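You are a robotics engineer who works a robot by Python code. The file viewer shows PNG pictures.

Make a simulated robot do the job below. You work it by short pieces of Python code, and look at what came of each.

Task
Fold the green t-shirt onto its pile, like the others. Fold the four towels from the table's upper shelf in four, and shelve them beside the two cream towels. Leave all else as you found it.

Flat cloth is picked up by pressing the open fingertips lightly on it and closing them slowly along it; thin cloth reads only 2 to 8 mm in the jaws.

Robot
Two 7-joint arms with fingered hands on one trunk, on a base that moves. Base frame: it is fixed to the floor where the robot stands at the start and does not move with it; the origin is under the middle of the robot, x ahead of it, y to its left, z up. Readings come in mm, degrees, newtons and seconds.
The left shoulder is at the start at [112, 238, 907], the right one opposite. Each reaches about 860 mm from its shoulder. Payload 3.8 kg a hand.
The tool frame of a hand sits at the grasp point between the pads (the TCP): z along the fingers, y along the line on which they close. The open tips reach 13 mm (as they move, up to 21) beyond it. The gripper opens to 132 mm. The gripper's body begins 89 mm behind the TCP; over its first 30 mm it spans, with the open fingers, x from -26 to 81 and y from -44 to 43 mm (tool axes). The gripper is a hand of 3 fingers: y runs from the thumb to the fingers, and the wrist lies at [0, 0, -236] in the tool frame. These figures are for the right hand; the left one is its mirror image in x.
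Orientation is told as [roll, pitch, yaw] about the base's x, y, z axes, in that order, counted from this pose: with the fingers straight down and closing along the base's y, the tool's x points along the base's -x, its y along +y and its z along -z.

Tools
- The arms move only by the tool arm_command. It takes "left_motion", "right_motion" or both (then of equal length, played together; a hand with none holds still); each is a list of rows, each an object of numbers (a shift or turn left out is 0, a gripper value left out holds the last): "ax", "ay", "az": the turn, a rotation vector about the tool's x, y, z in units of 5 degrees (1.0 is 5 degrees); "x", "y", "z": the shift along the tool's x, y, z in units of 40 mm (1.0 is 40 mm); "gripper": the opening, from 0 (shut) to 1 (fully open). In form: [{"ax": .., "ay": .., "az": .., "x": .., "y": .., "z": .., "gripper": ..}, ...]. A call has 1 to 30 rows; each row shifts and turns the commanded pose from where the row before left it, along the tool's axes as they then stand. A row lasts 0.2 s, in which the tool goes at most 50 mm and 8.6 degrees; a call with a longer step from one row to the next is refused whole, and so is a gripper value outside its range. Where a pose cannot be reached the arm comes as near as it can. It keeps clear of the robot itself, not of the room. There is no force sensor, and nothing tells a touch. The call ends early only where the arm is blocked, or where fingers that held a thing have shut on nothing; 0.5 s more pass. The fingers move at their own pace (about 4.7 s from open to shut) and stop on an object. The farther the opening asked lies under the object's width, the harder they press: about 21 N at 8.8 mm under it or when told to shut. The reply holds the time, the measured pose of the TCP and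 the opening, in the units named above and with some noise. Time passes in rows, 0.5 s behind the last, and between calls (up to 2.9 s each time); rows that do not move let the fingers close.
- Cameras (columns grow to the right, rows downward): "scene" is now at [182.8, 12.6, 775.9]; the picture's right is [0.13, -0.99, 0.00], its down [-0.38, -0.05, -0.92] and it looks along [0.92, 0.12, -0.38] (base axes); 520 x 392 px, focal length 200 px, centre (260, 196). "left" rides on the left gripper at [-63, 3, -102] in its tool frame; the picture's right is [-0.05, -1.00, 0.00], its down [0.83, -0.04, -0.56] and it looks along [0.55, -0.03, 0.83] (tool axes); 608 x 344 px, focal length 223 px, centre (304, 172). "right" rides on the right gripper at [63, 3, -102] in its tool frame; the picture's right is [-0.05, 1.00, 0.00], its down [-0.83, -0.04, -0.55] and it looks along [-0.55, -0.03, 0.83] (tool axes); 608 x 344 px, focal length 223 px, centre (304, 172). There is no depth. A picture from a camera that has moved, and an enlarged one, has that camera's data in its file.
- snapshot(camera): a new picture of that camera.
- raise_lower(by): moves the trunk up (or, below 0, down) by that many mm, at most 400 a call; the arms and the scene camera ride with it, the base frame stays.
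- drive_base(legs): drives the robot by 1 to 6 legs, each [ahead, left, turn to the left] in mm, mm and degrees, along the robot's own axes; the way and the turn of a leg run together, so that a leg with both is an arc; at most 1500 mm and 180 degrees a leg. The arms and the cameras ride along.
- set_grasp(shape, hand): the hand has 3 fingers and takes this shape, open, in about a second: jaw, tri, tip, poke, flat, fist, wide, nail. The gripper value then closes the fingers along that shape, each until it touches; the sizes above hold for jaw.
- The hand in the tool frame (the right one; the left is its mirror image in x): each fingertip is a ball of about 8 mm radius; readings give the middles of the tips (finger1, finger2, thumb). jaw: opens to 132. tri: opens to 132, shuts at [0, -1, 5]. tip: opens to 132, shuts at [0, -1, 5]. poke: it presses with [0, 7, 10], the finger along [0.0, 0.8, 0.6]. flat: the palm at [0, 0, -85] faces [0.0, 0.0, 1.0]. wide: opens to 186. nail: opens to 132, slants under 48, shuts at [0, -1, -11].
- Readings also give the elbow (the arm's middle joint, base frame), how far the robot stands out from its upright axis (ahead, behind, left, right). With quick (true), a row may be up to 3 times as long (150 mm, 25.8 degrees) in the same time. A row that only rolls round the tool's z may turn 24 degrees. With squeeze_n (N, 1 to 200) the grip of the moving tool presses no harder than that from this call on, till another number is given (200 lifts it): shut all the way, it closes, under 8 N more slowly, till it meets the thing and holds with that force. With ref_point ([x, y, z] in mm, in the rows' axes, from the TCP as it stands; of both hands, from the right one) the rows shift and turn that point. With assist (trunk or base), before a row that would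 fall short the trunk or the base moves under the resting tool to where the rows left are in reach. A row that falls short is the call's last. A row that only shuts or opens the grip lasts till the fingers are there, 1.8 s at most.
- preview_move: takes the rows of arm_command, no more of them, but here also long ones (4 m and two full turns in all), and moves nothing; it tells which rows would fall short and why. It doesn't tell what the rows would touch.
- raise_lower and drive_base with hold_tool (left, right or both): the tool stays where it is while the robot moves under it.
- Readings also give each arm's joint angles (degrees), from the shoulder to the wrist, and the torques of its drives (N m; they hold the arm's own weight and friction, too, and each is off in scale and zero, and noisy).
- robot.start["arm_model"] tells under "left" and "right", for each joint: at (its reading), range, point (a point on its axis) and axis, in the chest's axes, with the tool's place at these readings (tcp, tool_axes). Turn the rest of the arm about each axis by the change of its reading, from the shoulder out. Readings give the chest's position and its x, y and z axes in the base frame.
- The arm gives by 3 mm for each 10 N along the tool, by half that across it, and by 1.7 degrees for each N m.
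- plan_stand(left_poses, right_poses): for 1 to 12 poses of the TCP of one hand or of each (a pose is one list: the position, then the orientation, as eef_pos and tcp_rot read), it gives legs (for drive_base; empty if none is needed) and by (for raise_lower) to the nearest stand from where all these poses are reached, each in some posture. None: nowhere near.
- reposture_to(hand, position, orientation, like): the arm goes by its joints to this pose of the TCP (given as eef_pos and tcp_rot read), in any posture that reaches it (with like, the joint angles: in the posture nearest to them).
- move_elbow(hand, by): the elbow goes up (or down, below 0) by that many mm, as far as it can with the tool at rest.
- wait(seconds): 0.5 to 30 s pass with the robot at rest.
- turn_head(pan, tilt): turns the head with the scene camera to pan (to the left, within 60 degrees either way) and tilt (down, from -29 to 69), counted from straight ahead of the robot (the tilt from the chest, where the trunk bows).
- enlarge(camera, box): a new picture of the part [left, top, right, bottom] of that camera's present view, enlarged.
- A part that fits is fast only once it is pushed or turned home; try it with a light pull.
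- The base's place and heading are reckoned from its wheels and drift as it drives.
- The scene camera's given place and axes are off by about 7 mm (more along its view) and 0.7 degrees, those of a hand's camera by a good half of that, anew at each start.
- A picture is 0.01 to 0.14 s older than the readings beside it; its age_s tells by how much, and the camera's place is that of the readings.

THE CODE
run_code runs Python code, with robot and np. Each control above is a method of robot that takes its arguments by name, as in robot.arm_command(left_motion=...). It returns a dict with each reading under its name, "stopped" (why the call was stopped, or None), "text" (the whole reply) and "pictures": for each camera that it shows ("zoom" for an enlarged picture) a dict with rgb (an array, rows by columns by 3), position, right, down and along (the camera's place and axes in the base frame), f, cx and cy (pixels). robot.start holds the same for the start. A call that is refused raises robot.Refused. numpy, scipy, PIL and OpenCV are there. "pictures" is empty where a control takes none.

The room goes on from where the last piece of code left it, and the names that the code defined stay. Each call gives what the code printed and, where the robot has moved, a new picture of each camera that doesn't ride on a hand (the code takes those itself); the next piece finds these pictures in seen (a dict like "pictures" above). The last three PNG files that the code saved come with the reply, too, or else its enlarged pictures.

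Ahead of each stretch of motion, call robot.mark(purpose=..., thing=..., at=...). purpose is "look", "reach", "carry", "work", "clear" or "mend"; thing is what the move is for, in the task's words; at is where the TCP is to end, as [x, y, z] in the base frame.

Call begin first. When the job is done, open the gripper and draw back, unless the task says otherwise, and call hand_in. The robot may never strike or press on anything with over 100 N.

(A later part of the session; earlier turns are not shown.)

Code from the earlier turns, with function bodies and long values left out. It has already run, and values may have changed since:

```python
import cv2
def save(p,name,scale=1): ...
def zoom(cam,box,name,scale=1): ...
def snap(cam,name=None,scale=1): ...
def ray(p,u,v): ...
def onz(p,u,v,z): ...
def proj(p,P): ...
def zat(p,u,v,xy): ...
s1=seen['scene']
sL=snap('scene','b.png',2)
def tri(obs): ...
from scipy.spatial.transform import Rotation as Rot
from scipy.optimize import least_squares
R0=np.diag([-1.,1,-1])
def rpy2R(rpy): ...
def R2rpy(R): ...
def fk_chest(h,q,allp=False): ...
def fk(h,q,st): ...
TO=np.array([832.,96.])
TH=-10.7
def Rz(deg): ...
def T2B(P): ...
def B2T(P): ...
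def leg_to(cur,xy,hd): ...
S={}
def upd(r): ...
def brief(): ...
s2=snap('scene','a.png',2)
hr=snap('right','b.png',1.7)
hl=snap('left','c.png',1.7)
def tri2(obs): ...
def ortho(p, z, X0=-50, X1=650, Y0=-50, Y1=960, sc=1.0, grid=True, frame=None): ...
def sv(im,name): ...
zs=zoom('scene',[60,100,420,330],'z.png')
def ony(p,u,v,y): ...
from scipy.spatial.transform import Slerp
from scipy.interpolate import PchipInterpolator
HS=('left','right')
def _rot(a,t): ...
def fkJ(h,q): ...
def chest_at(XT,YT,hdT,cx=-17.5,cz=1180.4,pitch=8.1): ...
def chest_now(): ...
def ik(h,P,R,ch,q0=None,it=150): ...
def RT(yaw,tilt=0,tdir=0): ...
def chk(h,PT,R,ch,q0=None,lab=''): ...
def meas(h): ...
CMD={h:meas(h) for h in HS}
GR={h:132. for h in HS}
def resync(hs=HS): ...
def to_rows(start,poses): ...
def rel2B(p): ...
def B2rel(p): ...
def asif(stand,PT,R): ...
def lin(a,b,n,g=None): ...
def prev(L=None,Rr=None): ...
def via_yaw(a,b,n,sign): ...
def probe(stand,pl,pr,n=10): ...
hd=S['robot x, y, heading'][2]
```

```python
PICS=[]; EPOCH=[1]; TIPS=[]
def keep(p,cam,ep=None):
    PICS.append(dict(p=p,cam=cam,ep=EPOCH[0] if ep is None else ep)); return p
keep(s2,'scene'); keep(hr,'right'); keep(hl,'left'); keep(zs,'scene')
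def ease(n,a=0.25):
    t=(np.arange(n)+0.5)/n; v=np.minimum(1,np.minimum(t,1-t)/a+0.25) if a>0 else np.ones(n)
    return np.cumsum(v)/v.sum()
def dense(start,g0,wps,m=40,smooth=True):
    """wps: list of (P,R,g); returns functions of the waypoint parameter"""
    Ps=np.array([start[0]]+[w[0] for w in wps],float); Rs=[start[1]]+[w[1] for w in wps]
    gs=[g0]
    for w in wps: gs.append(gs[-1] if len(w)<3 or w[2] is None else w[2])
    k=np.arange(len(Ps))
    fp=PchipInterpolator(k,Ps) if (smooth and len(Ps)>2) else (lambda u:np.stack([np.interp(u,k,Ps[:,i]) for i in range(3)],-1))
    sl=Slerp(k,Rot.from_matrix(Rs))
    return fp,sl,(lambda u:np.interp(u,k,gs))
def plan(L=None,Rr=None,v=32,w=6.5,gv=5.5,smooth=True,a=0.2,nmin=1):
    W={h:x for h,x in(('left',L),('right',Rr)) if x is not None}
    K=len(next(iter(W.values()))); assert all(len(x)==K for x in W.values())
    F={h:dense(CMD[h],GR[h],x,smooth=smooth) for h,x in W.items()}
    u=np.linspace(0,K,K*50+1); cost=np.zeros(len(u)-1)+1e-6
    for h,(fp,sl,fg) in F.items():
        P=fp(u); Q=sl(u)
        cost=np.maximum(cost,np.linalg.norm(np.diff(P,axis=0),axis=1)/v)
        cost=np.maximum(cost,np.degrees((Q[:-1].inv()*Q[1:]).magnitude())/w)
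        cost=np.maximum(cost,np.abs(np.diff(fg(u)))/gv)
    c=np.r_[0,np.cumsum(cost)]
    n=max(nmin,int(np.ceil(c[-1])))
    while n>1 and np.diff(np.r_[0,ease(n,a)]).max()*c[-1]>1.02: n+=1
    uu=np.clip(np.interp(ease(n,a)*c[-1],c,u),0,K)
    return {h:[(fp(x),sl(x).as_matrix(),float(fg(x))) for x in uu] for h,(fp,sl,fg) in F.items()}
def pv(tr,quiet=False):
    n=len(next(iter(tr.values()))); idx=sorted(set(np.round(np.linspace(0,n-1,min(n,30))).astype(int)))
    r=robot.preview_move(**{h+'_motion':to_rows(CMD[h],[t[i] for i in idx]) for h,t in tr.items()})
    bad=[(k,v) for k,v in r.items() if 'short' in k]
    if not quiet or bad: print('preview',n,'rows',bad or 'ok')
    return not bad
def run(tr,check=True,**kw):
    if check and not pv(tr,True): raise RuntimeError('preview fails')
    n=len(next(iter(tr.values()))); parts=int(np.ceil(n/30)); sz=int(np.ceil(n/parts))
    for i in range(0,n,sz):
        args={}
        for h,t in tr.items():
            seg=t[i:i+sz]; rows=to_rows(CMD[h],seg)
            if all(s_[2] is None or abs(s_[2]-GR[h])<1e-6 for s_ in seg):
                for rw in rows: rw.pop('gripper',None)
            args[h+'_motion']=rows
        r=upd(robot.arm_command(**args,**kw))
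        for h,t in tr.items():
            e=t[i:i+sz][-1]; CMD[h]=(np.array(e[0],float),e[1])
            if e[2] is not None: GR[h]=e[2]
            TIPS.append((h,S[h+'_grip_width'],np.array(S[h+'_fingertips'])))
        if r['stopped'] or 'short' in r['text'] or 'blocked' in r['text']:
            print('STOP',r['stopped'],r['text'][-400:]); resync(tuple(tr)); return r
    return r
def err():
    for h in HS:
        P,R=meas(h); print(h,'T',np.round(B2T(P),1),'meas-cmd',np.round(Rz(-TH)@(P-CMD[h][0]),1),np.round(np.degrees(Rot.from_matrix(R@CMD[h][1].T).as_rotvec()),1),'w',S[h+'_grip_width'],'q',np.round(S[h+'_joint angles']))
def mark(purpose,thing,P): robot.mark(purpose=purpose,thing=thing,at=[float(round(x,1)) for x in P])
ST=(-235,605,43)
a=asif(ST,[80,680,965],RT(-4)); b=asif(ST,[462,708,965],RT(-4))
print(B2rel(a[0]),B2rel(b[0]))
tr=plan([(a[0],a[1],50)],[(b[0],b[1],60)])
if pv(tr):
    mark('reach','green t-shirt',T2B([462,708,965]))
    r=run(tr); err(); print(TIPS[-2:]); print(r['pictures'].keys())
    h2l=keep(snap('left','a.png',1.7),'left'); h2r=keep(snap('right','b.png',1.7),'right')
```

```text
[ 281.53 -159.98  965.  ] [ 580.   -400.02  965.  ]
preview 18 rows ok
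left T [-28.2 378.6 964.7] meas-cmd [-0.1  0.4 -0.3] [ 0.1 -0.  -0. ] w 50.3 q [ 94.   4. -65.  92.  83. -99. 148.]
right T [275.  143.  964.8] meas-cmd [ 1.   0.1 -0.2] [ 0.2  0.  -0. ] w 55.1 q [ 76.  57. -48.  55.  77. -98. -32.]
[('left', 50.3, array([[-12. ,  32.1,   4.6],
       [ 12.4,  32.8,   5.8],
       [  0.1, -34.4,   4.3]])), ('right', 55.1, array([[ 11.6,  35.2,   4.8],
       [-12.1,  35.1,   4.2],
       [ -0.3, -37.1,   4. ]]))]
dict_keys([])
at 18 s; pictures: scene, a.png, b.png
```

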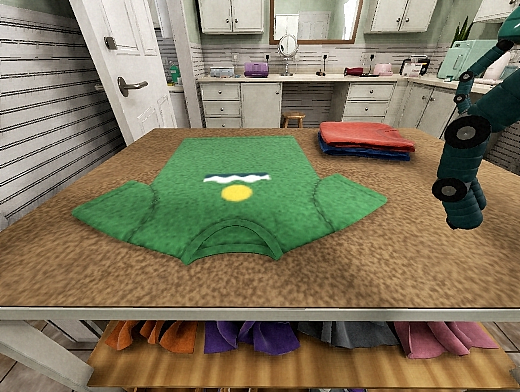

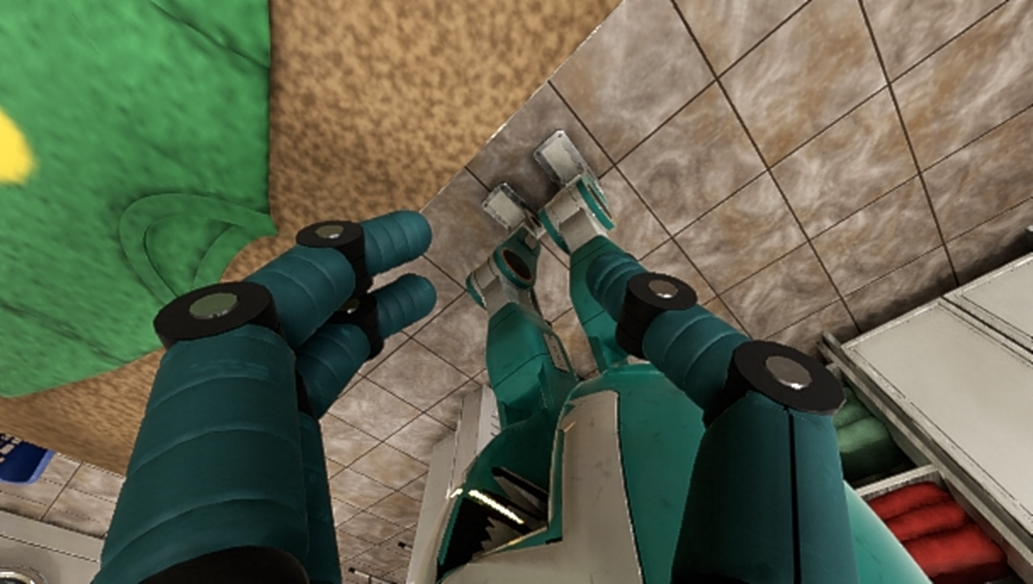

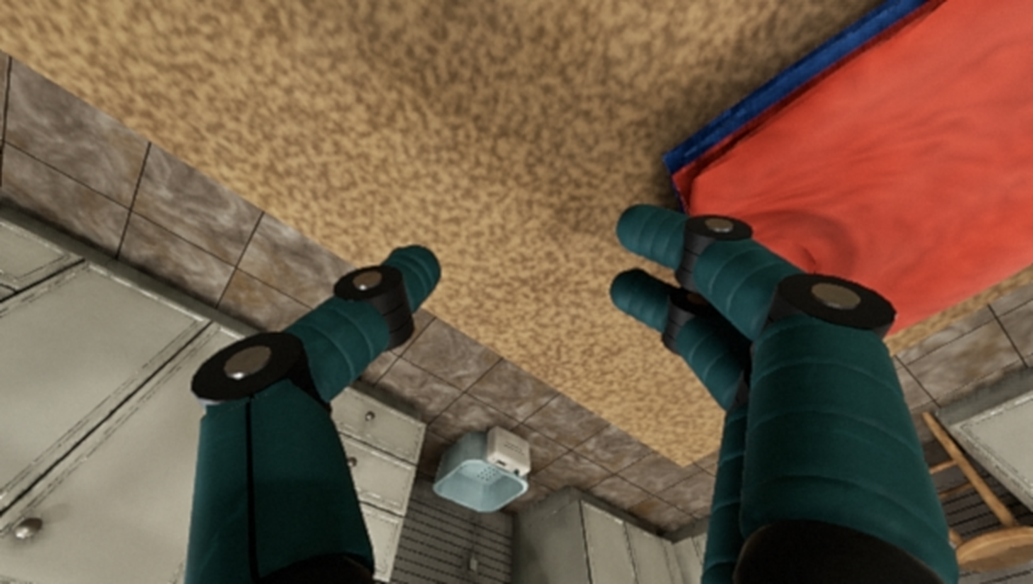

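```python
CAL={c:np.zeros(6) for c in('scene','left','right')}
def fix(p,cam,cal=None):
    c=CAL[cam] if cal is None else cal
    A=np.array([p['right'],p['down'],p['along']]).T
    U,_,Vt=np.linalg.svd(A); A=U@Vt
    A2=A@Rot.from_rotvec(np.radians(c[3:])).as_matrix()
    q=dict(p); q['position']=np.array(p['position'])+A@c[:3]; q['right'],q['down'],q['along']=A2.T; return q
def rays(p,uv):
    uv=np.atleast_2d(uv); return p['along']+np.outer((uv[:,0]-p['cx'])/p['f'],p['right'])+np.outer((uv[:,1]-p['cy'])/p['f'],p['down'])
def onzs(p,uv,z):
    d=rays(p,uv); return p['position']+d*((z-p['position'][2])/d[:,2])[:,None]
def projs(p,P):
    q=np.atleast_2d(P)-p['position']; w=q@p['along']; return np.c_[p['cx']+p['f']*(q@p['right'])/w,p['cy']+p['f']*(q@p['down'])/w]
def hp(im):
    g=cv2.cvtColor(im,cv2.COLOR_RGB2GRAY).astype('float32'); g=np.log(g+10)
    return cv2.GaussianBlur(g,(0,0),1.2)-cv2.GaussianBlur(g,(0,0),6)
def okmask(im):
    h=cv2.cvtColor(im,cv2.COLOR_RGB2HSV); 
    m=((h[...,0]>8)&(h[...,0]<25)&(h[...,1]>70)&(h[...,2]>50))|((h[...,0]>50)&(h[...,0]<76)&(h[...,1]>60)&(h[...,2]>60))
    return m
def match(A,B,z,sr=30,hw=22,step=25,thr=0.5):
    X0,X1,Y0,Y1=-20,600,0,915
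    pa,pb=fix(A['p'],A['cam']),fix(B['p'],B['cam'])
    ia,ib=[ortho(p,z,X0,X1,Y0,Y1,1,False) for p in(pa,pb)]
    ga,gb=hp(ia),hp(ib); ma,mb=okmask(ia),okmask(ib); out=[]
    for y in range(hw+2,ga.shape[0]-hw-2,step):
        for x in range(hw+2,ga.shape[1]-hw-2,step):
            if ma[y-hw:y+hw,x-hw:x+hw].mean()<0.97 or mb[y-8:y+8,x-8:x+8].mean()<0.9: continue
            y0,x0=max(0,y-hw-sr),max(0,x-hw-sr)
            res=cv2.matchTemplate(gb[y0:y+hw+sr,x0:x+hw+sr],ga[y-hw:y+hw,x-hw:x+hw],cv2.TM_CCOEFF_NORMED)
            _,mx,_,(i,j)=cv2.minMaxLoc(res)
            if mx<thr or not(0<i<res.shape[1]-1 and 0<j<res.shape[0]-1): continue
            di=0.5*(res[j,i-1]-res[j,i+1])/(res[j,i-1]-2*mx+res[j,i+1]); dj=0.5*(res[j-1,i]-res[j+1,i])/(res[j-1,i]-2*mx+res[j+1,i])
            xb,yb=x0+i+di+hw,y0+j+dj+hw
            if mb[int(yb)-hw:int(yb)+hw,int(xb)-hw:int(xb)+hw].mean()<0.97: continue
            out.append([*projs(pa,T2B([X1-y,Y1-x,z]))[0],*projs(pb,T2B([X1-yb,Y1-xb,z]))[0],mx,xb-x,yb-y])
    return np.array(out).reshape(-1,7)
for box in ([0,110,200,260],[160,110,360,260],[320,110,520,260],[60,190,260,340],[260,190,460,340]):
    keep(robot.enlarge(camera='scene',box=box)['pictures']['zoom'],'scene')
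ZT=844.
def allmatch(idx,sr):
    M=[]
    for i in idx:
        for j in idx:
            if j<=i or PICS[i]['ep']!=PICS[j]['ep']: continue
            if PICS[i]['cam']==PICS[j]['cam'] and np.linalg.norm(PICS[i]['p']['position']-PICS[j]['p']['position'])<15: continue
            m=match(PICS[i],PICS[j],ZT,sr=sr)
            if len(m)>=3: M.append((i,j,m))
    return M
M=allmatch(range(1,len(PICS)),30)
for i,j,m in M: print(i,j,PICS[i]['cam'],PICS[j]['cam'],len(m),np.median(m[:,4:],0),np.std(m[:,5:],0))
sv(np.zeros((8,8,3),'uint8'),'a.png')
```

```text
1 3 right scene 89 [  0.84  12.36 -11.73] [5.03 5.29]
1 5 right right 29 [ 0.94 11.99 -8.65] [3.18 3.49]
1 6 right scene 5 [ 0.69  4.74 -7.8 ] [0.39 1.2 ]
1 7 right scene 81 [  0.88  11.97 -13.27] [4.   5.69]
1 8 right scene 21 [ 0.87 16.89 -7.11] [1.55 2.13]
2 3 left scene 27 [ 0.9  -0.94 -7.51] [6.93 6.23]
2 4 left left 12 [ 0.8  11.57  0.86] [4.83 3.54]
2 6 left scene 28 [ 0.9   0.63 -3.32] [5.43 6.2 ]
2 7 left scene 9 [ 0.91 -0.98 -8.07] [1.32 0.59]
2 9 left scene 12 [ 0.88  0.59 -6.68] [4.05 7.97]
3 4 scene left 29 [0.91 0.23 3.06] [2.55 2.66]
4 6 left scene 10 [ 0.73 -3.79 -2.58] [9.02 3.74]
4 7 left scene 14 [ 0.93  0.77 -3.87] [6.09 4.73]
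4 9 left scene 10 [ 0.93 -2.78 -2.94] [1.11 0.4 ]
4 10 left scene 12 [ 0.91  0.52 -1.34] [1.32 1.53]
5 8 right scene 7 [ 0.86 20.97 -7.56] [3.35 3.65]
at 18 s; pictures: a.png
```

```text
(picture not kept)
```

```python
def solve(M,verbose=True):
    global ZT
    cams=('scene','left','right'); ids=sorted({k for i,j,_ in M for k in(i,j) if PICS[k]['cam']!='scene'})
    def f(x):
        cal={c:x[6*k:6*k+6] for k,c in enumerate(cams)}; z=x[18]; pp={k:x[19+6*n:25+6*n] for n,k in enumerate(ids)}
        F={}
        for k in {k for i,j,_ in M for k in(i,j)}:
            F[k]=fix(PICS[k]['p'],None,cal[PICS[k]['cam']]+pp.get(k,0))
        res=[]
        for i,j,m in M:
            d=(onzs(F[i],m[:,:2],z)-onzs(F[j],m[:,2:4],z))[:,:2]/1.2
            n=np.linalg.norm(d,axis=1,keepdims=True); res.append((d/np.sqrt(np.maximum(1,n/1.5))).ravel())
        res.append(cal['scene']/np.array([5,5,8,.6,.6,.6]))
        for c in('left','right'): res.append(cal[c]/np.array([3,3,4,.4,.4,.4]))
        for k in ids: res.append(pp[k]/np.array([1.5,1.5,1.5,.25,.25,.25]))
        return np.concatenate(res)
    x0=np.r_[np.concatenate([CAL[c] for c in cams]),ZT,np.zeros(6*len(ids))]
    s_=least_squares(f,x0); x=s_.x
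    for k,c in enumerate(cams): CAL[c]=x[6*k:6*k+6].copy()
    ZT=x[18]; cov=np.linalg.inv(s_.jac.T@s_.jac)
    if verbose:
        print(CAL,'ZT',ZT,'+-',np.sqrt(cov[18,18]),'rms',np.sqrt(np.mean(s_.fun**2)))
        for n,k in enumerate(ids): print(k,PICS[k]['cam'],x[19+6*n:25+6*n])
solve(M); M=allmatch(range(1,len(PICS)),10); print(sum(len(m) for _,_,m in M)); solve(M)
sv(ortho(fix(zs,'scene'),ZT),'a.png')
sv(ortho(fix(h2r,'right'),ZT+45,250,650,50,500,2),'b.png')
sv(ortho(fix(hr,'right'),ZT+45,250,650,50,500,2),'c.png')
```

```text
{'scene': array([-3.32,  5.17, -0.28,  0.03, -0.04, -0.08]), 'left': array([ 0.05,  1.34,  4.56, -1.19,  0.33, -0.42]), 'right': array([-5.43, -0.07, -6.06,  0.6 , -0.2 , -0.31])} ZT 847.041148686183 +- 2.587756696655384 rms 1.2603875425962376
1 right [-0.07  1.64  0.04  0.12 -0.1   0.04]
2 left [ 2.37  0.36  0.78 -0.6   0.16 -0.31]
4 left [-2.36 -0.03 -0.14  0.14 -0.03  0.14]
5 right [-1.29 -1.65 -0.9   0.12  0.02 -0.16]
376
{'scene': array([-3.61,  6.08,  1.12,  0.17, -0.06, -0.23]), 'left': array([-0.83,  0.03,  4.41, -1.07,  0.38, -0.45]), 'right': array([-4.56,  1.79, -6.11,  0.27, -0.47, -0.24])} ZT 845.463803444006 +- 2.593333435669322 rms 1.0408736604845783
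1 right [ 0.3   0.86  0.71  0.22 -0.11 -0.11]
2 left [ 1.78  0.1   1.   -0.55  0.16 -0.28]
4 left [-1.99 -0.09 -0.38  0.13 -0.02  0.1 ]
5 right [-1.44 -0.41 -1.57 -0.11 -0.08  0.02]
at 18 s; pictures: a.png, b.png, c.png
```

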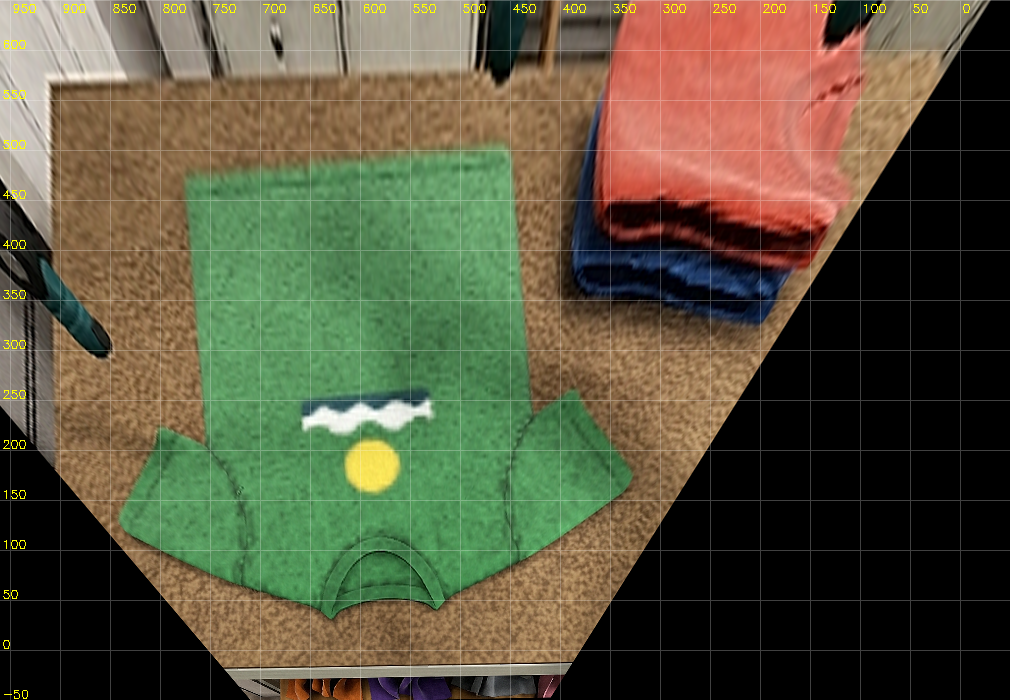

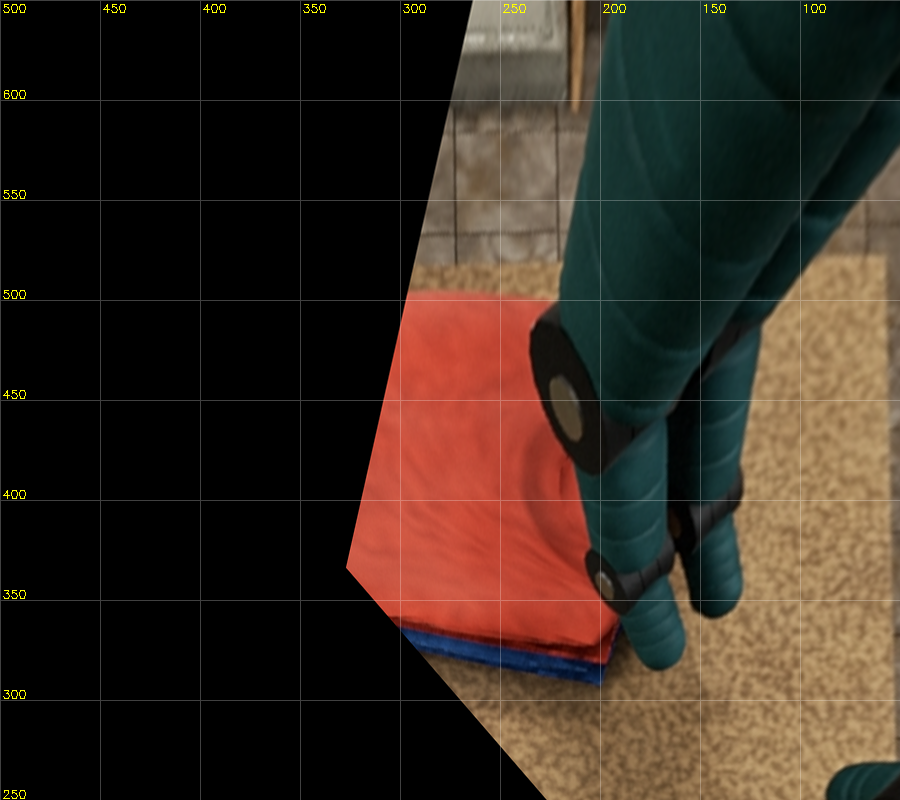

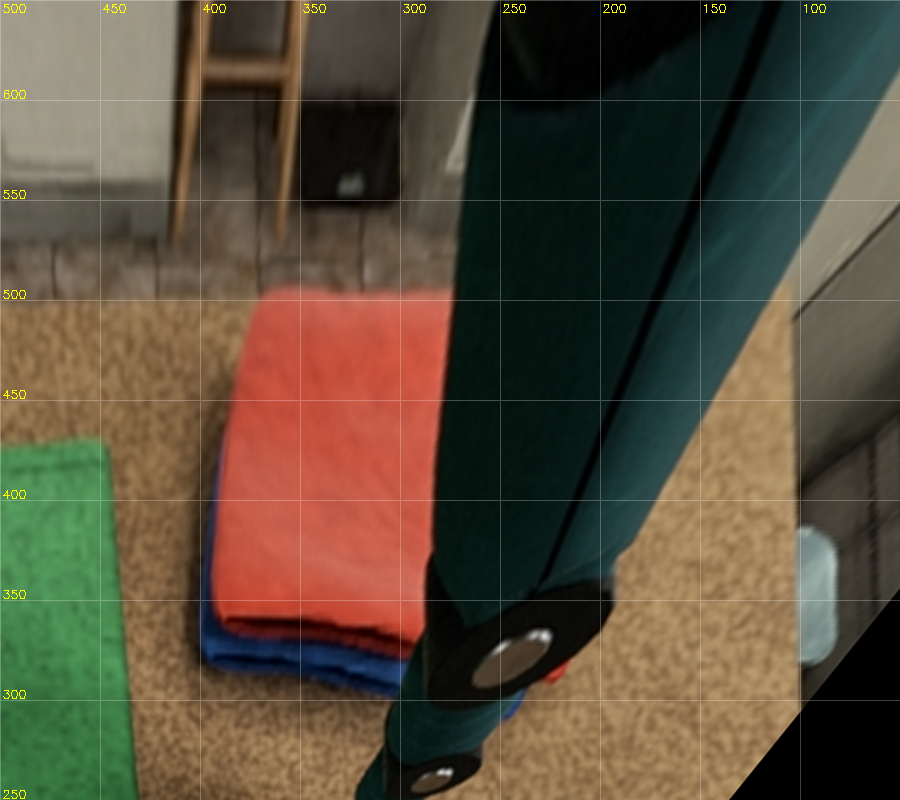

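```python
REF=[(fix(P_['p'],P_['cam']),TO.copy(),TH) for P_ in PICS[1:]]
def ortho_at(p,to,th,z,*a,**k):
    return ortho(p,z,*a,frame=lambda G:(G@Rz(th).T)+np.array([*to,0]),**k)
def corkmask(im):
    h=cv2.cvtColor(im,cv2.COLOR_RGB2HSV); return (h[...,0]>8)&(h[...,0]<25)&(h[...,1]>70)&(h[...,2]>50)
_RC={}
def register(ps,sr=45,hw=24,step=24,thr=0.62,mask=corkmask,apply=True,z=None):
    """glue the table frame to the table again after a drive, by its texture"""
    global TO,TH
    z=z or ZT-2; X0,X1,Y0,Y1=-20,600,0,915; A=[];B=[]
    for p in ps:
        ia=ortho(p,z,X0,X1,Y0,Y1,1,False); ga=hp(ia); ma=mask(ia)
        for n,(pr,to,th) in enumerate(REF):
            if n not in _RC:
                ib=ortho_at(pr,to,th,z,X0,X1,Y0,Y1,1,False); _RC[n]=(hp(ib),ib)
            gb,ib=_RC[n]; mb=mask(ib)
            for y in range(hw+2,ga.shape[0]-hw-2,step):
                for x in range(hw+2,ga.shape[1]-hw-2,step):
                    if ma[y-hw:y+hw,x-hw:x+hw].mean()<0.97 or mb[y-8:y+8,x-8:x+8].mean()<0.9: continue
                    y0,x0=max(0,y-hw-sr),max(0,x-hw-sr)
                    res=cv2.matchTemplate(gb[y0:y+hw+sr,x0:x+hw+sr],ga[y-hw:y+hw,x-hw:x+hw],cv2.TM_CCOEFF_NORMED)
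                    _,mx,_,(i,j)=cv2.minMaxLoc(res)
                    if mx>thr: A.append([X1-y,Y1-x]); B.append([X1-(y0+j+hw),Y1-(x0+i+hw)])
    A=np.array(A,float);B=np.array(B,float)
    if len(A)<5: print('register: too few',len(A)); return
    c=A.mean(0)
    def f(x): return np.r_[(((A-c)@Rz(x[2])[:2,:2].T)+c+x[:2]-B).ravel()/2,x[2]/1.5]
    s_=least_squares(f,np.r_[np.median(B-A,0),0],loss='cauchy'); x=s_.x
    e=np.linalg.norm(s_.fun[:-1].reshape(-1,2)*2,axis=1)
    print('register n',len(A),'inliers',(e<4).sum(),'shift',x,'at',c)
    if apply and (e<4).sum()>=5:
        cB=T2B(c); TH=TH-x[2]; TO=cB-Rz(TH)[:2,:2]@(c+x[:2])
def baseT(): b=S['robot x, y, heading']; return np.r_[B2T(b[:2]),b[2]-TH]
def drive(st,**kw):
    lg=leg_to(S['robot x, y, heading'],T2B(st[:2]),st[2]+TH)
    r=upd(robot.drive_base(legs=[lg],**kw)); resync(); EPOCH[0]+=1
    print('base',baseT(),r['stopped'],r['text'].split('\n')[-1]); return r
def cam(c): return fix(snap(c),c)
mark('reach','green t-shirt',T2B([453,698,965]))
r=drive((-238,603,43))
pl,pr_,ps=cam('left'),cam('right'),cam('scene')
register([pl,pr_,ps]); print(baseT()); err()
sv(ortho(pl,ZT,-50,250,500,900,2.5),'a.png'); sv(ortho(pr_,ZT,300,600,500,900,2.5),'b.png'); save(pr_,'c.png',1.7)
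```

```text
base [-287.06  551.9    13.9 ] stopped in leg 1: the robot was blocked (the scanner: something stands in the base's way); the commanded pose is now the measured one stopped in leg 1: the robot was blocked (the scanner: something stands in the base's way); the commanded pose is now the measured one
register n 257 inliers 205 shift [-0.17  0.75  0.18] at [259.67 543.29]
[-287.25  550.98   14.08]
left T [ 28.  462.8 965. ] meas-cmd [0. 0. 0.] [0. 0. 0.] w 51.3 q [ 94.   4. -65.  93.  83. -99. 148.]
right T [377.3 303.6 964.6] meas-cmd [0. 0. 0.] [0. 0. 0.] w 59.5 q [ 76.  57. -48.  55.  77. -98. -32.]
at 22 s; pictures: scene, a.png, b.png, c.png
```

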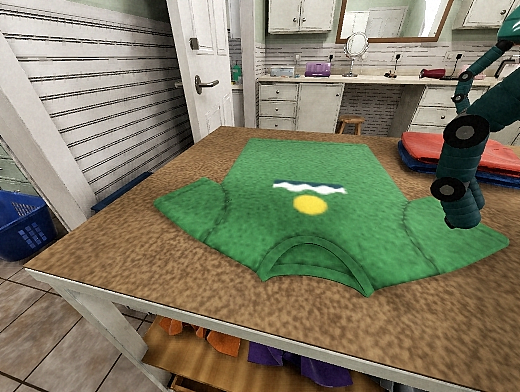

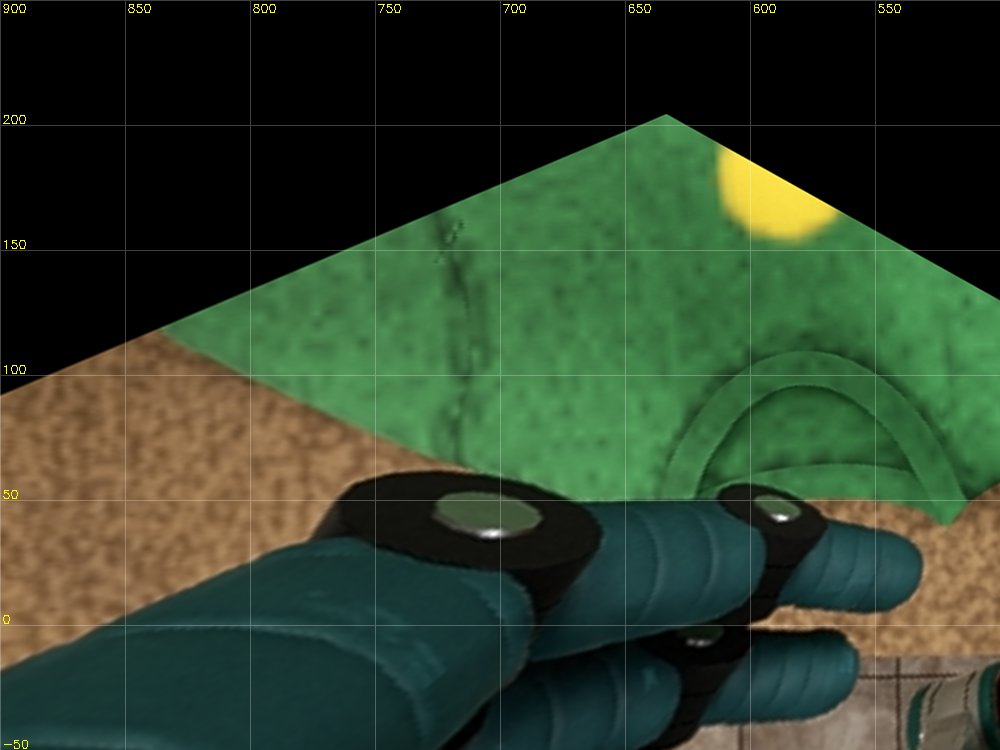

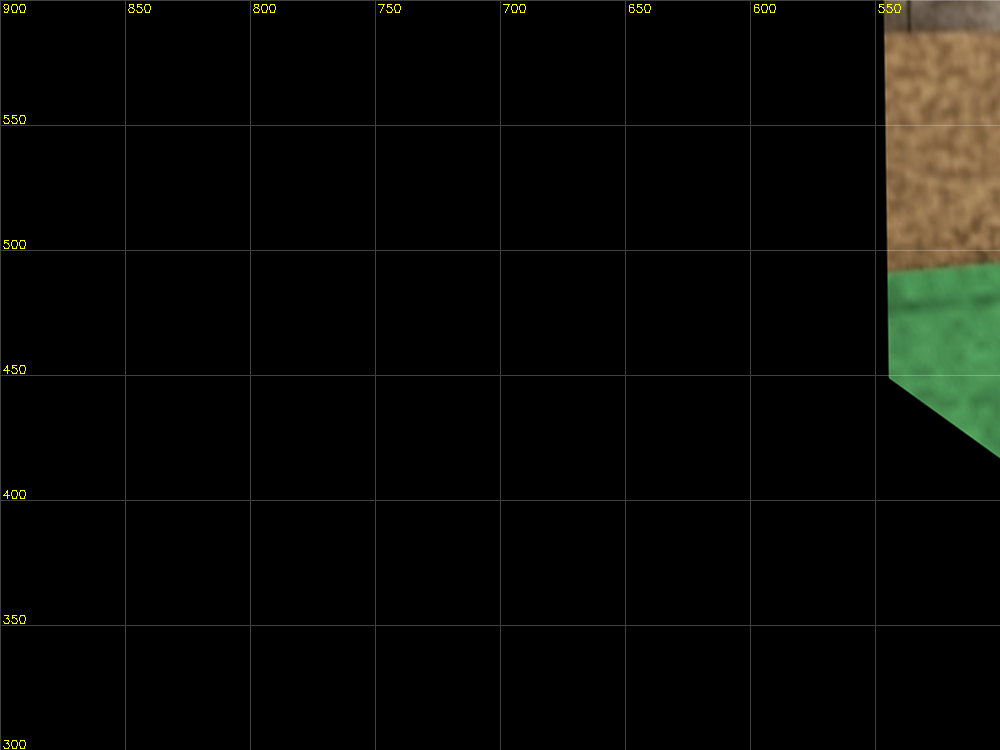

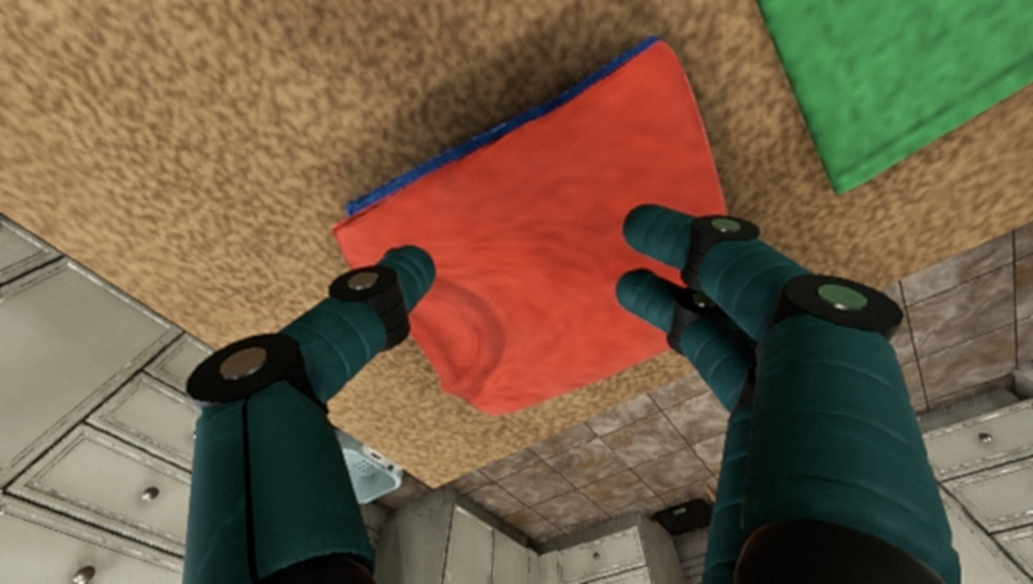

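```python
keep(snap('right'),'right'); keep(snap('left'),'left'); keep(snap('scene'),'scene')
def ps_(L=None,Rr=None):
    kw={}
    if L: kw['left_poses']=[[*map(float,T2B(p)),*map(float,R2rpy(R))] for p,R in L]
    if Rr: kw['right_poses']=[[*map(float,T2B(p)),*map(float,R2rpy(R))] for p,R in Rr]
    r=robot.plan_stand(**kw); print(r['text']); return r
print(S['stands out'])
r=ps_([([80,667,858],RT(4.7))],[([453,698,858],RT(4.7))])
r=ps_(None,[([560,450,858],RT(0))])
r=ps_(None,[([450,330,858],RT(0))])
r=ps_(None,[([400,330,858],RT(0))])
k=1.7
c1=fix(hr,'right'); c2=fix(h2r,'right')
print('red near-left top corner',tri2([(pr_,660/k,42/k),(c1,470/k,383/k)]))
print('red near-right',tri2([(pr_,334/k,231/k),(c2,673/k,176/k)]))
print('blue near-right',tri2([(pr_,346/k,206/k),(c2,662/k,158/k)]))
sv(ortho(pr_,884,280,600,100,450,2.8),'a.png')
```

```text
[640.0, 280.0, 320.0, 500.0]
legs: [[0.0, 75.0, 0.0], [0.0, 0.0, 30.0]]
by: -100.0
legs: [[1125.0, -375.0, 0.0]]
by: 0.0
legs: [[-75.0, -225.0, 0.0], [0.0, 0.0, 60.0]]
by: -100.0
legs: [[-75.0, -150.0, 0.0], [0.0, 0.0, 30.0]]
by: -100.0
red near-left top corner (array([357.04, 388.86, 875.44]), [array([ 2. , -0.3]), array([-0.9, -0.6])])
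red near-right (array([330.88, 198.49, 870.38]), [array([-0.3, -1.8]), array([0.4, 1.9])])
blue near-right (array([326.56, 202.19, 849.35]), [array([-0. , -0.2]), array([0. , 0.2])])
at 22 s; pictures: scene, a.png
```

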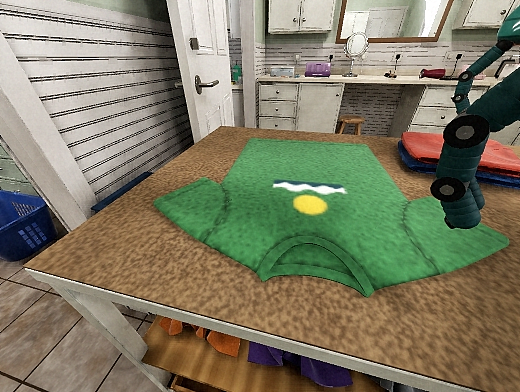

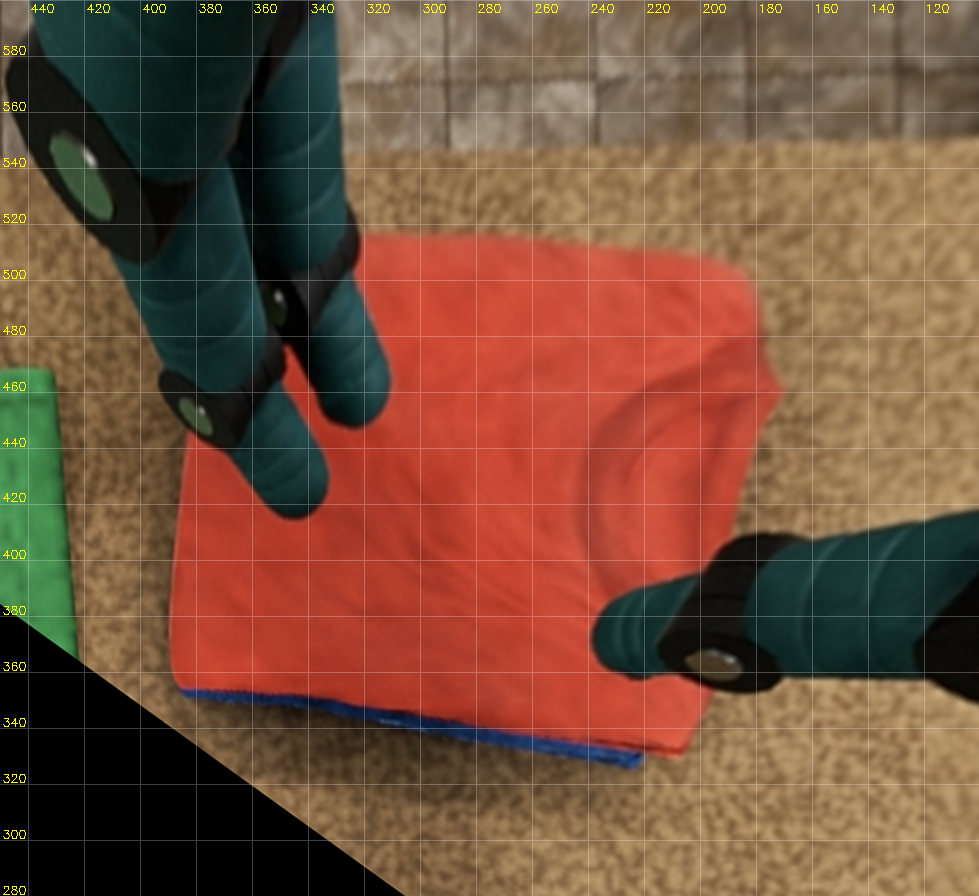

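```python
r=drive((-302,635,44))
if not r['stopped']:
    pl,pr_,ps=cam('left'),cam('right'),cam('scene')
    for c in('left','right','scene'): keep(snap(c),c)
    register([pl,pr_,ps]); print(baseT()); err()
    sv(ortho(pl,ZT,-50,250,500,900,2.5),'a.png'); sv(ortho(pr_,ZT,300,600,500,900,2.5),'b.png')
```

```text
base [-301.43  634.3    43.98] None head pan, tilt: [-0.1, 35.0]
register n 179 inliers 88 shift [-4.12 -1.22 -0.31] at [274.34 766.85]
[-306.26  636.18   43.67]
left T [ 10.2 714.1 964.8] meas-cmd [0. 0. 0.] [0. 0. 0.] w 51.3 q [ 94.   4. -65.  93.  83. -99. 148.]
right T [392.7 747.6 964.5] meas-cmd [0. 0. 0.] [0. 0. 0.] w 59.5 q [ 76.  57. -48.  55.  77. -98. -32.]
at 25 s; pictures: scene, a.png, b.png
```

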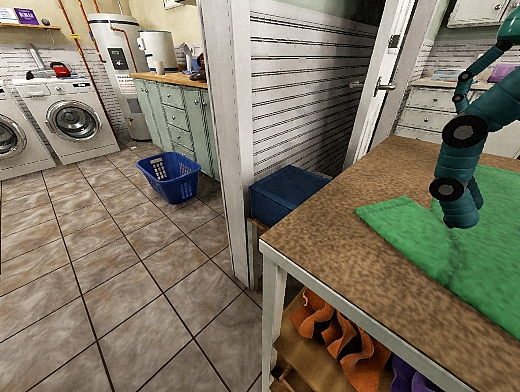

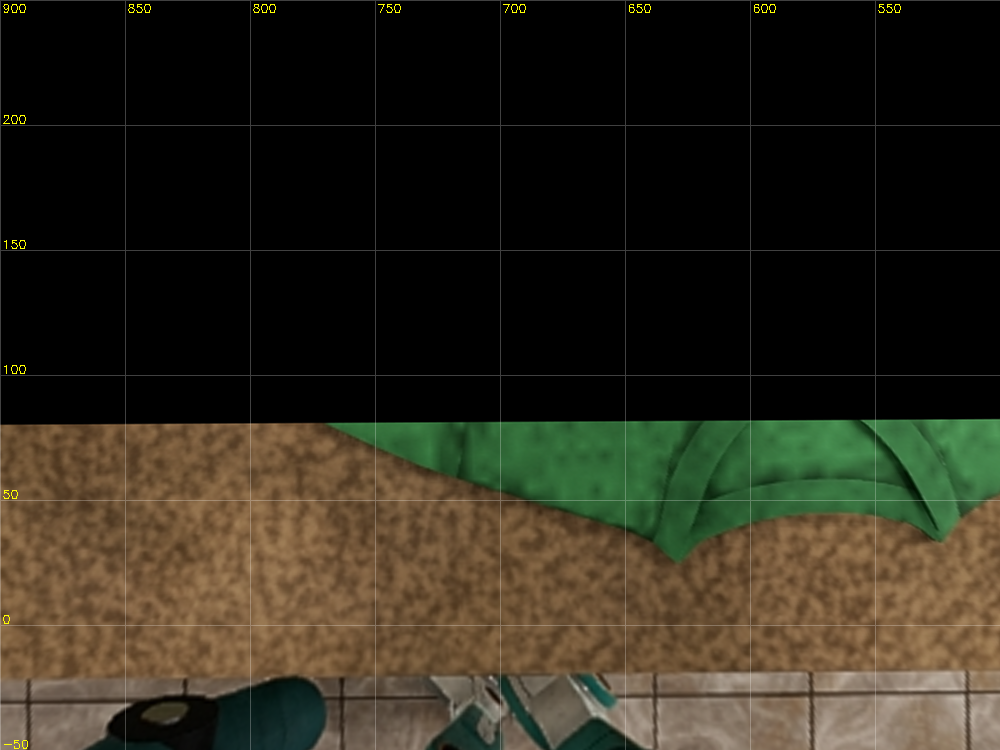

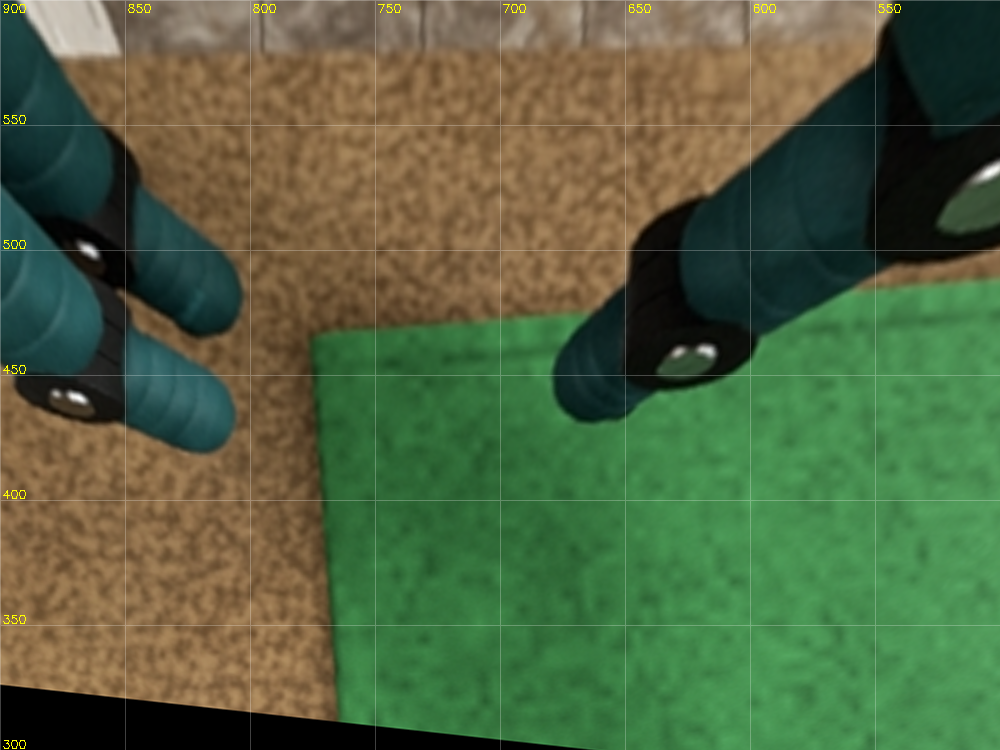

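```python
mark('reach','green t-shirt',T2B([448,698,858]))
r=upd(robot.turn_head(pan=-38,tilt=33))
r=upd(robot.raise_lower(by=-60)); resync(); print(S['chest position'],S['chest axes'],S['trunk travel left (down, up)'])
RL=RT(4.7)
tr=plan([(T2B([76,668,868]),RL,None)],[(T2B([448,698,868]),RL,52)],v=20)
if pv(tr):
    r=run(tr); err(); print(S['left_joint torques'],S['right_joint torques'],S['chest position'])
    for c,n in(('left','a.png'),('right','b.png')): keep(snap(c,n,1.7),c)
    keep(snap('scene','c.png',2),'scene')
```

```text
[677.6, 789.4, 1119.7] [[0.7793, 0.511, -0.3628], [-0.5484, 0.8362, -0.0002], [0.3032, 0.1991, 0.9319]] [-418.0, 64.0]
preview 5 rows ok
left T [ 77.2 668.  866.4] meas-cmd [ 1.2  0.  -1.6] [ 0.1  0.6 -0.1] w 51.3 q [106.  -8. -65.  75.  75. -99. 153.]
right T [448.3 697.3 864.3] meas-cmd [ 0.3 -0.7 -3.7] [0.1 0.6 0.2] w 51.7 q [  73.   64.  -29.   58.   68. -101.  -48.]
[13.36, 2.04, 5.38, 1.67, -0.08, 0.06, 0.06] [13.2, 15.6, 7.45, 4.42, -0.1, 0.32, -0.04] [678.2, 789.3, 1119.8]
at 29 s; pictures: scene, a.png, b.png, c.png
```

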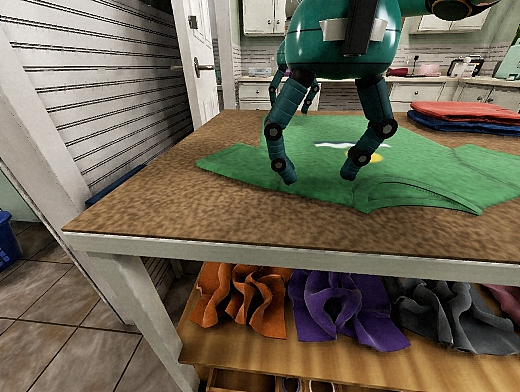

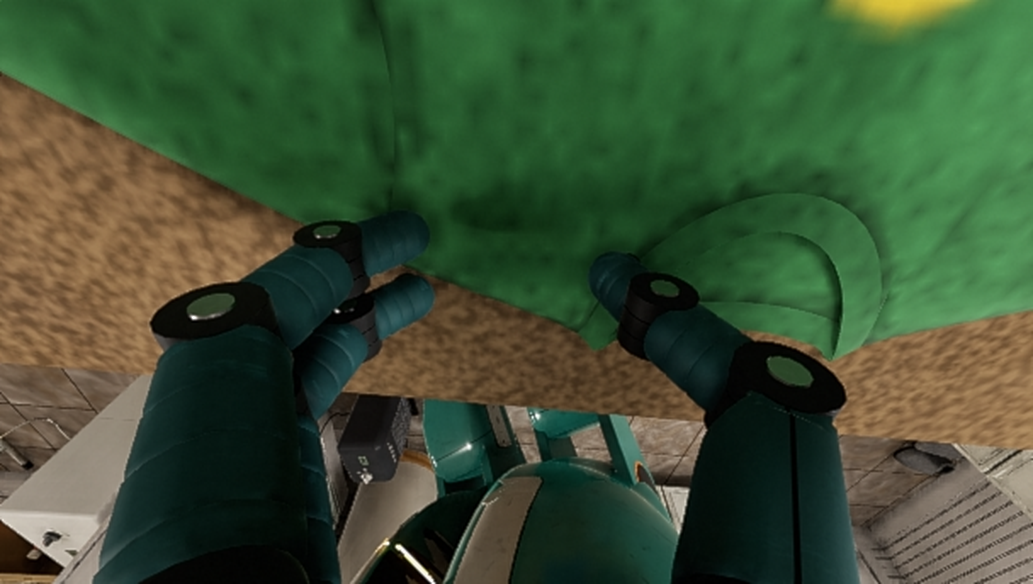

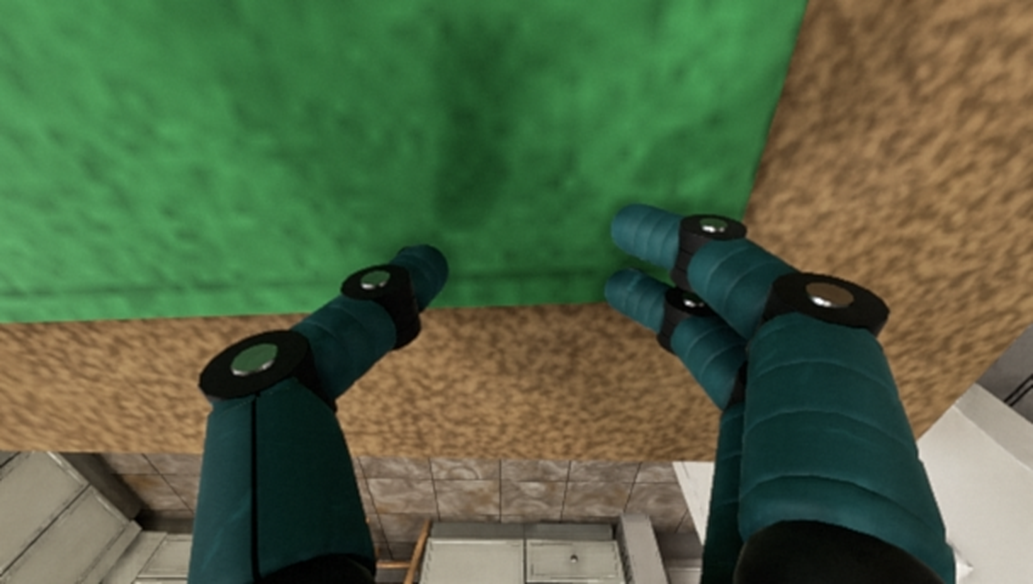

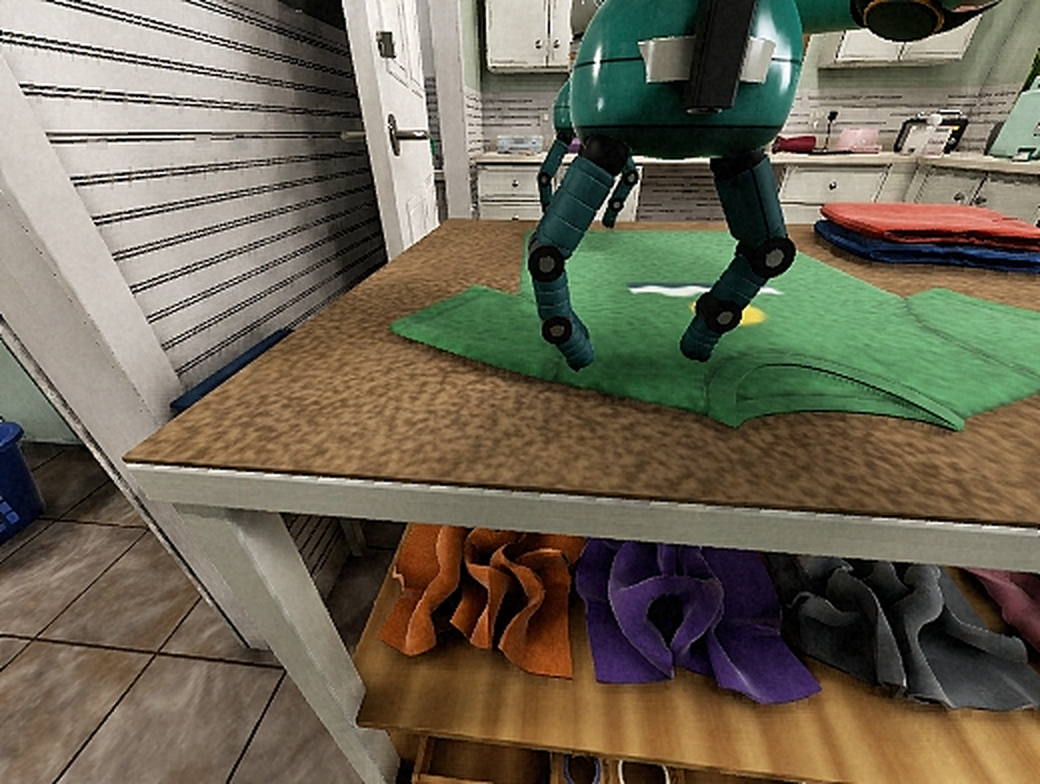

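```python
def Jw(h):
    c,C=chest_now(); P,A,J,pts=fkJ(h,S[h+'_joint angles']); return np.vstack([C@J[:3],C@J[3:]])
def tq(h): return np.array(S[h+'_joint torques'],float)
def fz(h,t0):
    J=Jw(h)[:3]/1000; d=tq(h)-t0
    return -np.linalg.lstsq(J.T[:6],d[:6],rcond=None)[0]
resync()
T0={h:tq(h) for h in HS}
def step(dz):
    tr={h:[(CMD[h][0]+np.array([0,0,d]),CMD[h][1],None)] for h,d in dz.items()}
    run(tr,check=False)
    print(' | '.join('%s cmd %.1f meas %.1f F %s tips %s'%(h[0],CMD[h][0][2],S[h+'_eef_pos'][2],np.round(Rz(-TH)@fz(h,T0[h]),1),np.array(S[h+'_fingertips'])[:,2]) for h in HS))
step({'left':-5,'right':-3})
for i in range(2): step({'left':-2,'right':-2})
```

```text
l cmd 861.4 meas 861.4 F [-0.2  1.3  1.4] tips [4.6 5.8 4.3] | r cmd 861.3 meas 861.8 F [ 0.3 -1.8  0.2] tips [4.8 5.4 4.2]
l cmd 859.4 meas 859.6 F [-0.2  1.2  0.1] tips [4.6 5.8 4.3] | r cmd 859.3 meas 860.1 F [-0.2 -1.2  0.7] tips [4.8 5.4 4.2]
l cmd 857.4 meas 857.5 F [-0.3  1.2  0.7] tips [4.6 5.8 4.3] | r cmd 857.3 meas 857.9 F [-0.2 -1.4  0. ] tips [4.8 5.4 4.2]
at 30 s; pictures: scene
```

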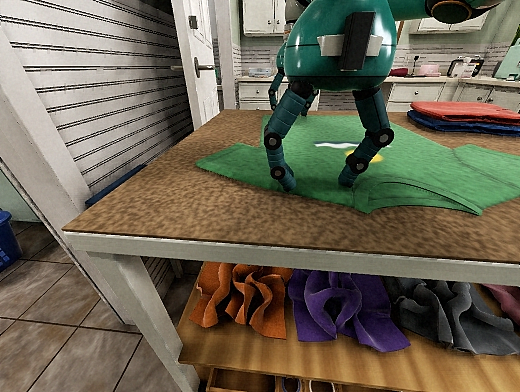

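```python
T0={h:tq(h) for h in HS}
for i in range(5):
    todo={h:-1.5 for h in HS if fz(h,T0[h])[2]<2.5}
    if not todo: break
    step(todo)
```

```text
l cmd 855.9 meas 856.8 F [ 0.4  0.2 -0.6] tips [4.6 5.8 4.3] | r cmd 855.8 meas 856.0 F [-0.4 -0.3  0.7] tips [4.8 5.4 4.2]
l cmd 854.4 meas 855.6 F [-0.2  0.1  1.3] tips [4.6 5.8 4.3] | r cmd 854.3 meas 855.0 F [-0.3 -1.   2.5] tips [4.8 5.4 4.2]
l cmd 852.9 meas 855.9 F [0.3 0.1 4.9] tips [4.6 5.8 4.3] | r cmd 854.3 meas 854.9 F [ 0.7 -0.2  1.1] tips [4.8 5.4 4.2]
l cmd 852.9 meas 855.9 F [ 0.2 -0.2  6.4] tips [4.6 5.8 5.3] | r cmd 852.8 meas 853.5 F [-0.2 -0.5  0.1] tips [4.8 5.4 4.2]
l cmd 852.9 meas 855.4 F [-0.7  0.8  5.5] tips [4.6 5.8 4. ] | r cmd 851.3 meas 852.4 F [1.  0.4 1.2] tips [4.8 5.4 4.2]
at 33 s; pictures: scene
```

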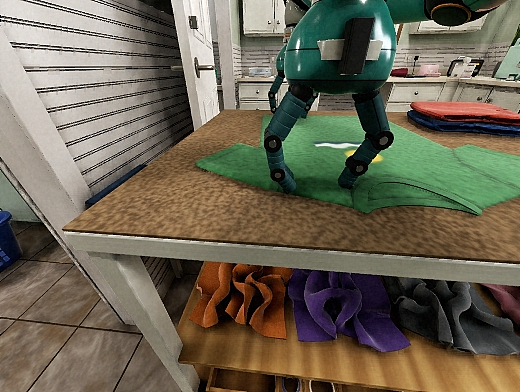

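```python
for i in range(4):
    if fz('right',T0['right'])[2]>3.5: break
    step({'right':-1.5})
err()
snap('left','a.png',1.7); snap('right','b.png',1.7)
```

```text
l cmd 852.9 meas 855.8 F [ 0.8 -0.3  5.4] tips [4.6 5.8 4. ] | r cmd 849.8 meas 851.5 F [1.1 1.1 2.3] tips [4.8 5.4 4.2]
l cmd 852.9 meas 856.0 F [-0.4  1.   6.7] tips [6.3 5.8 4. ] | r cmd 848.3 meas 851.2 F [ 1.1 -0.1  3.8] tips [4.8 5.4 4.2]
left T [ 76.5 668.4 856. ] meas-cmd [-0.7  0.4  3.1] [-0.  -0.3  0. ] w 49.6 q [105.  -8. -66.  75.  74. -98. 152.]
right T [448.  698.2 851.2] meas-cmd [-0.4  0.9  2.9] [ 0.1 -0.2 -0.1] w 52.0 q [ 72.  63. -29.  57.  68. -99. -48.]
at 34 s; pictures: scene, a.png, b.png
```

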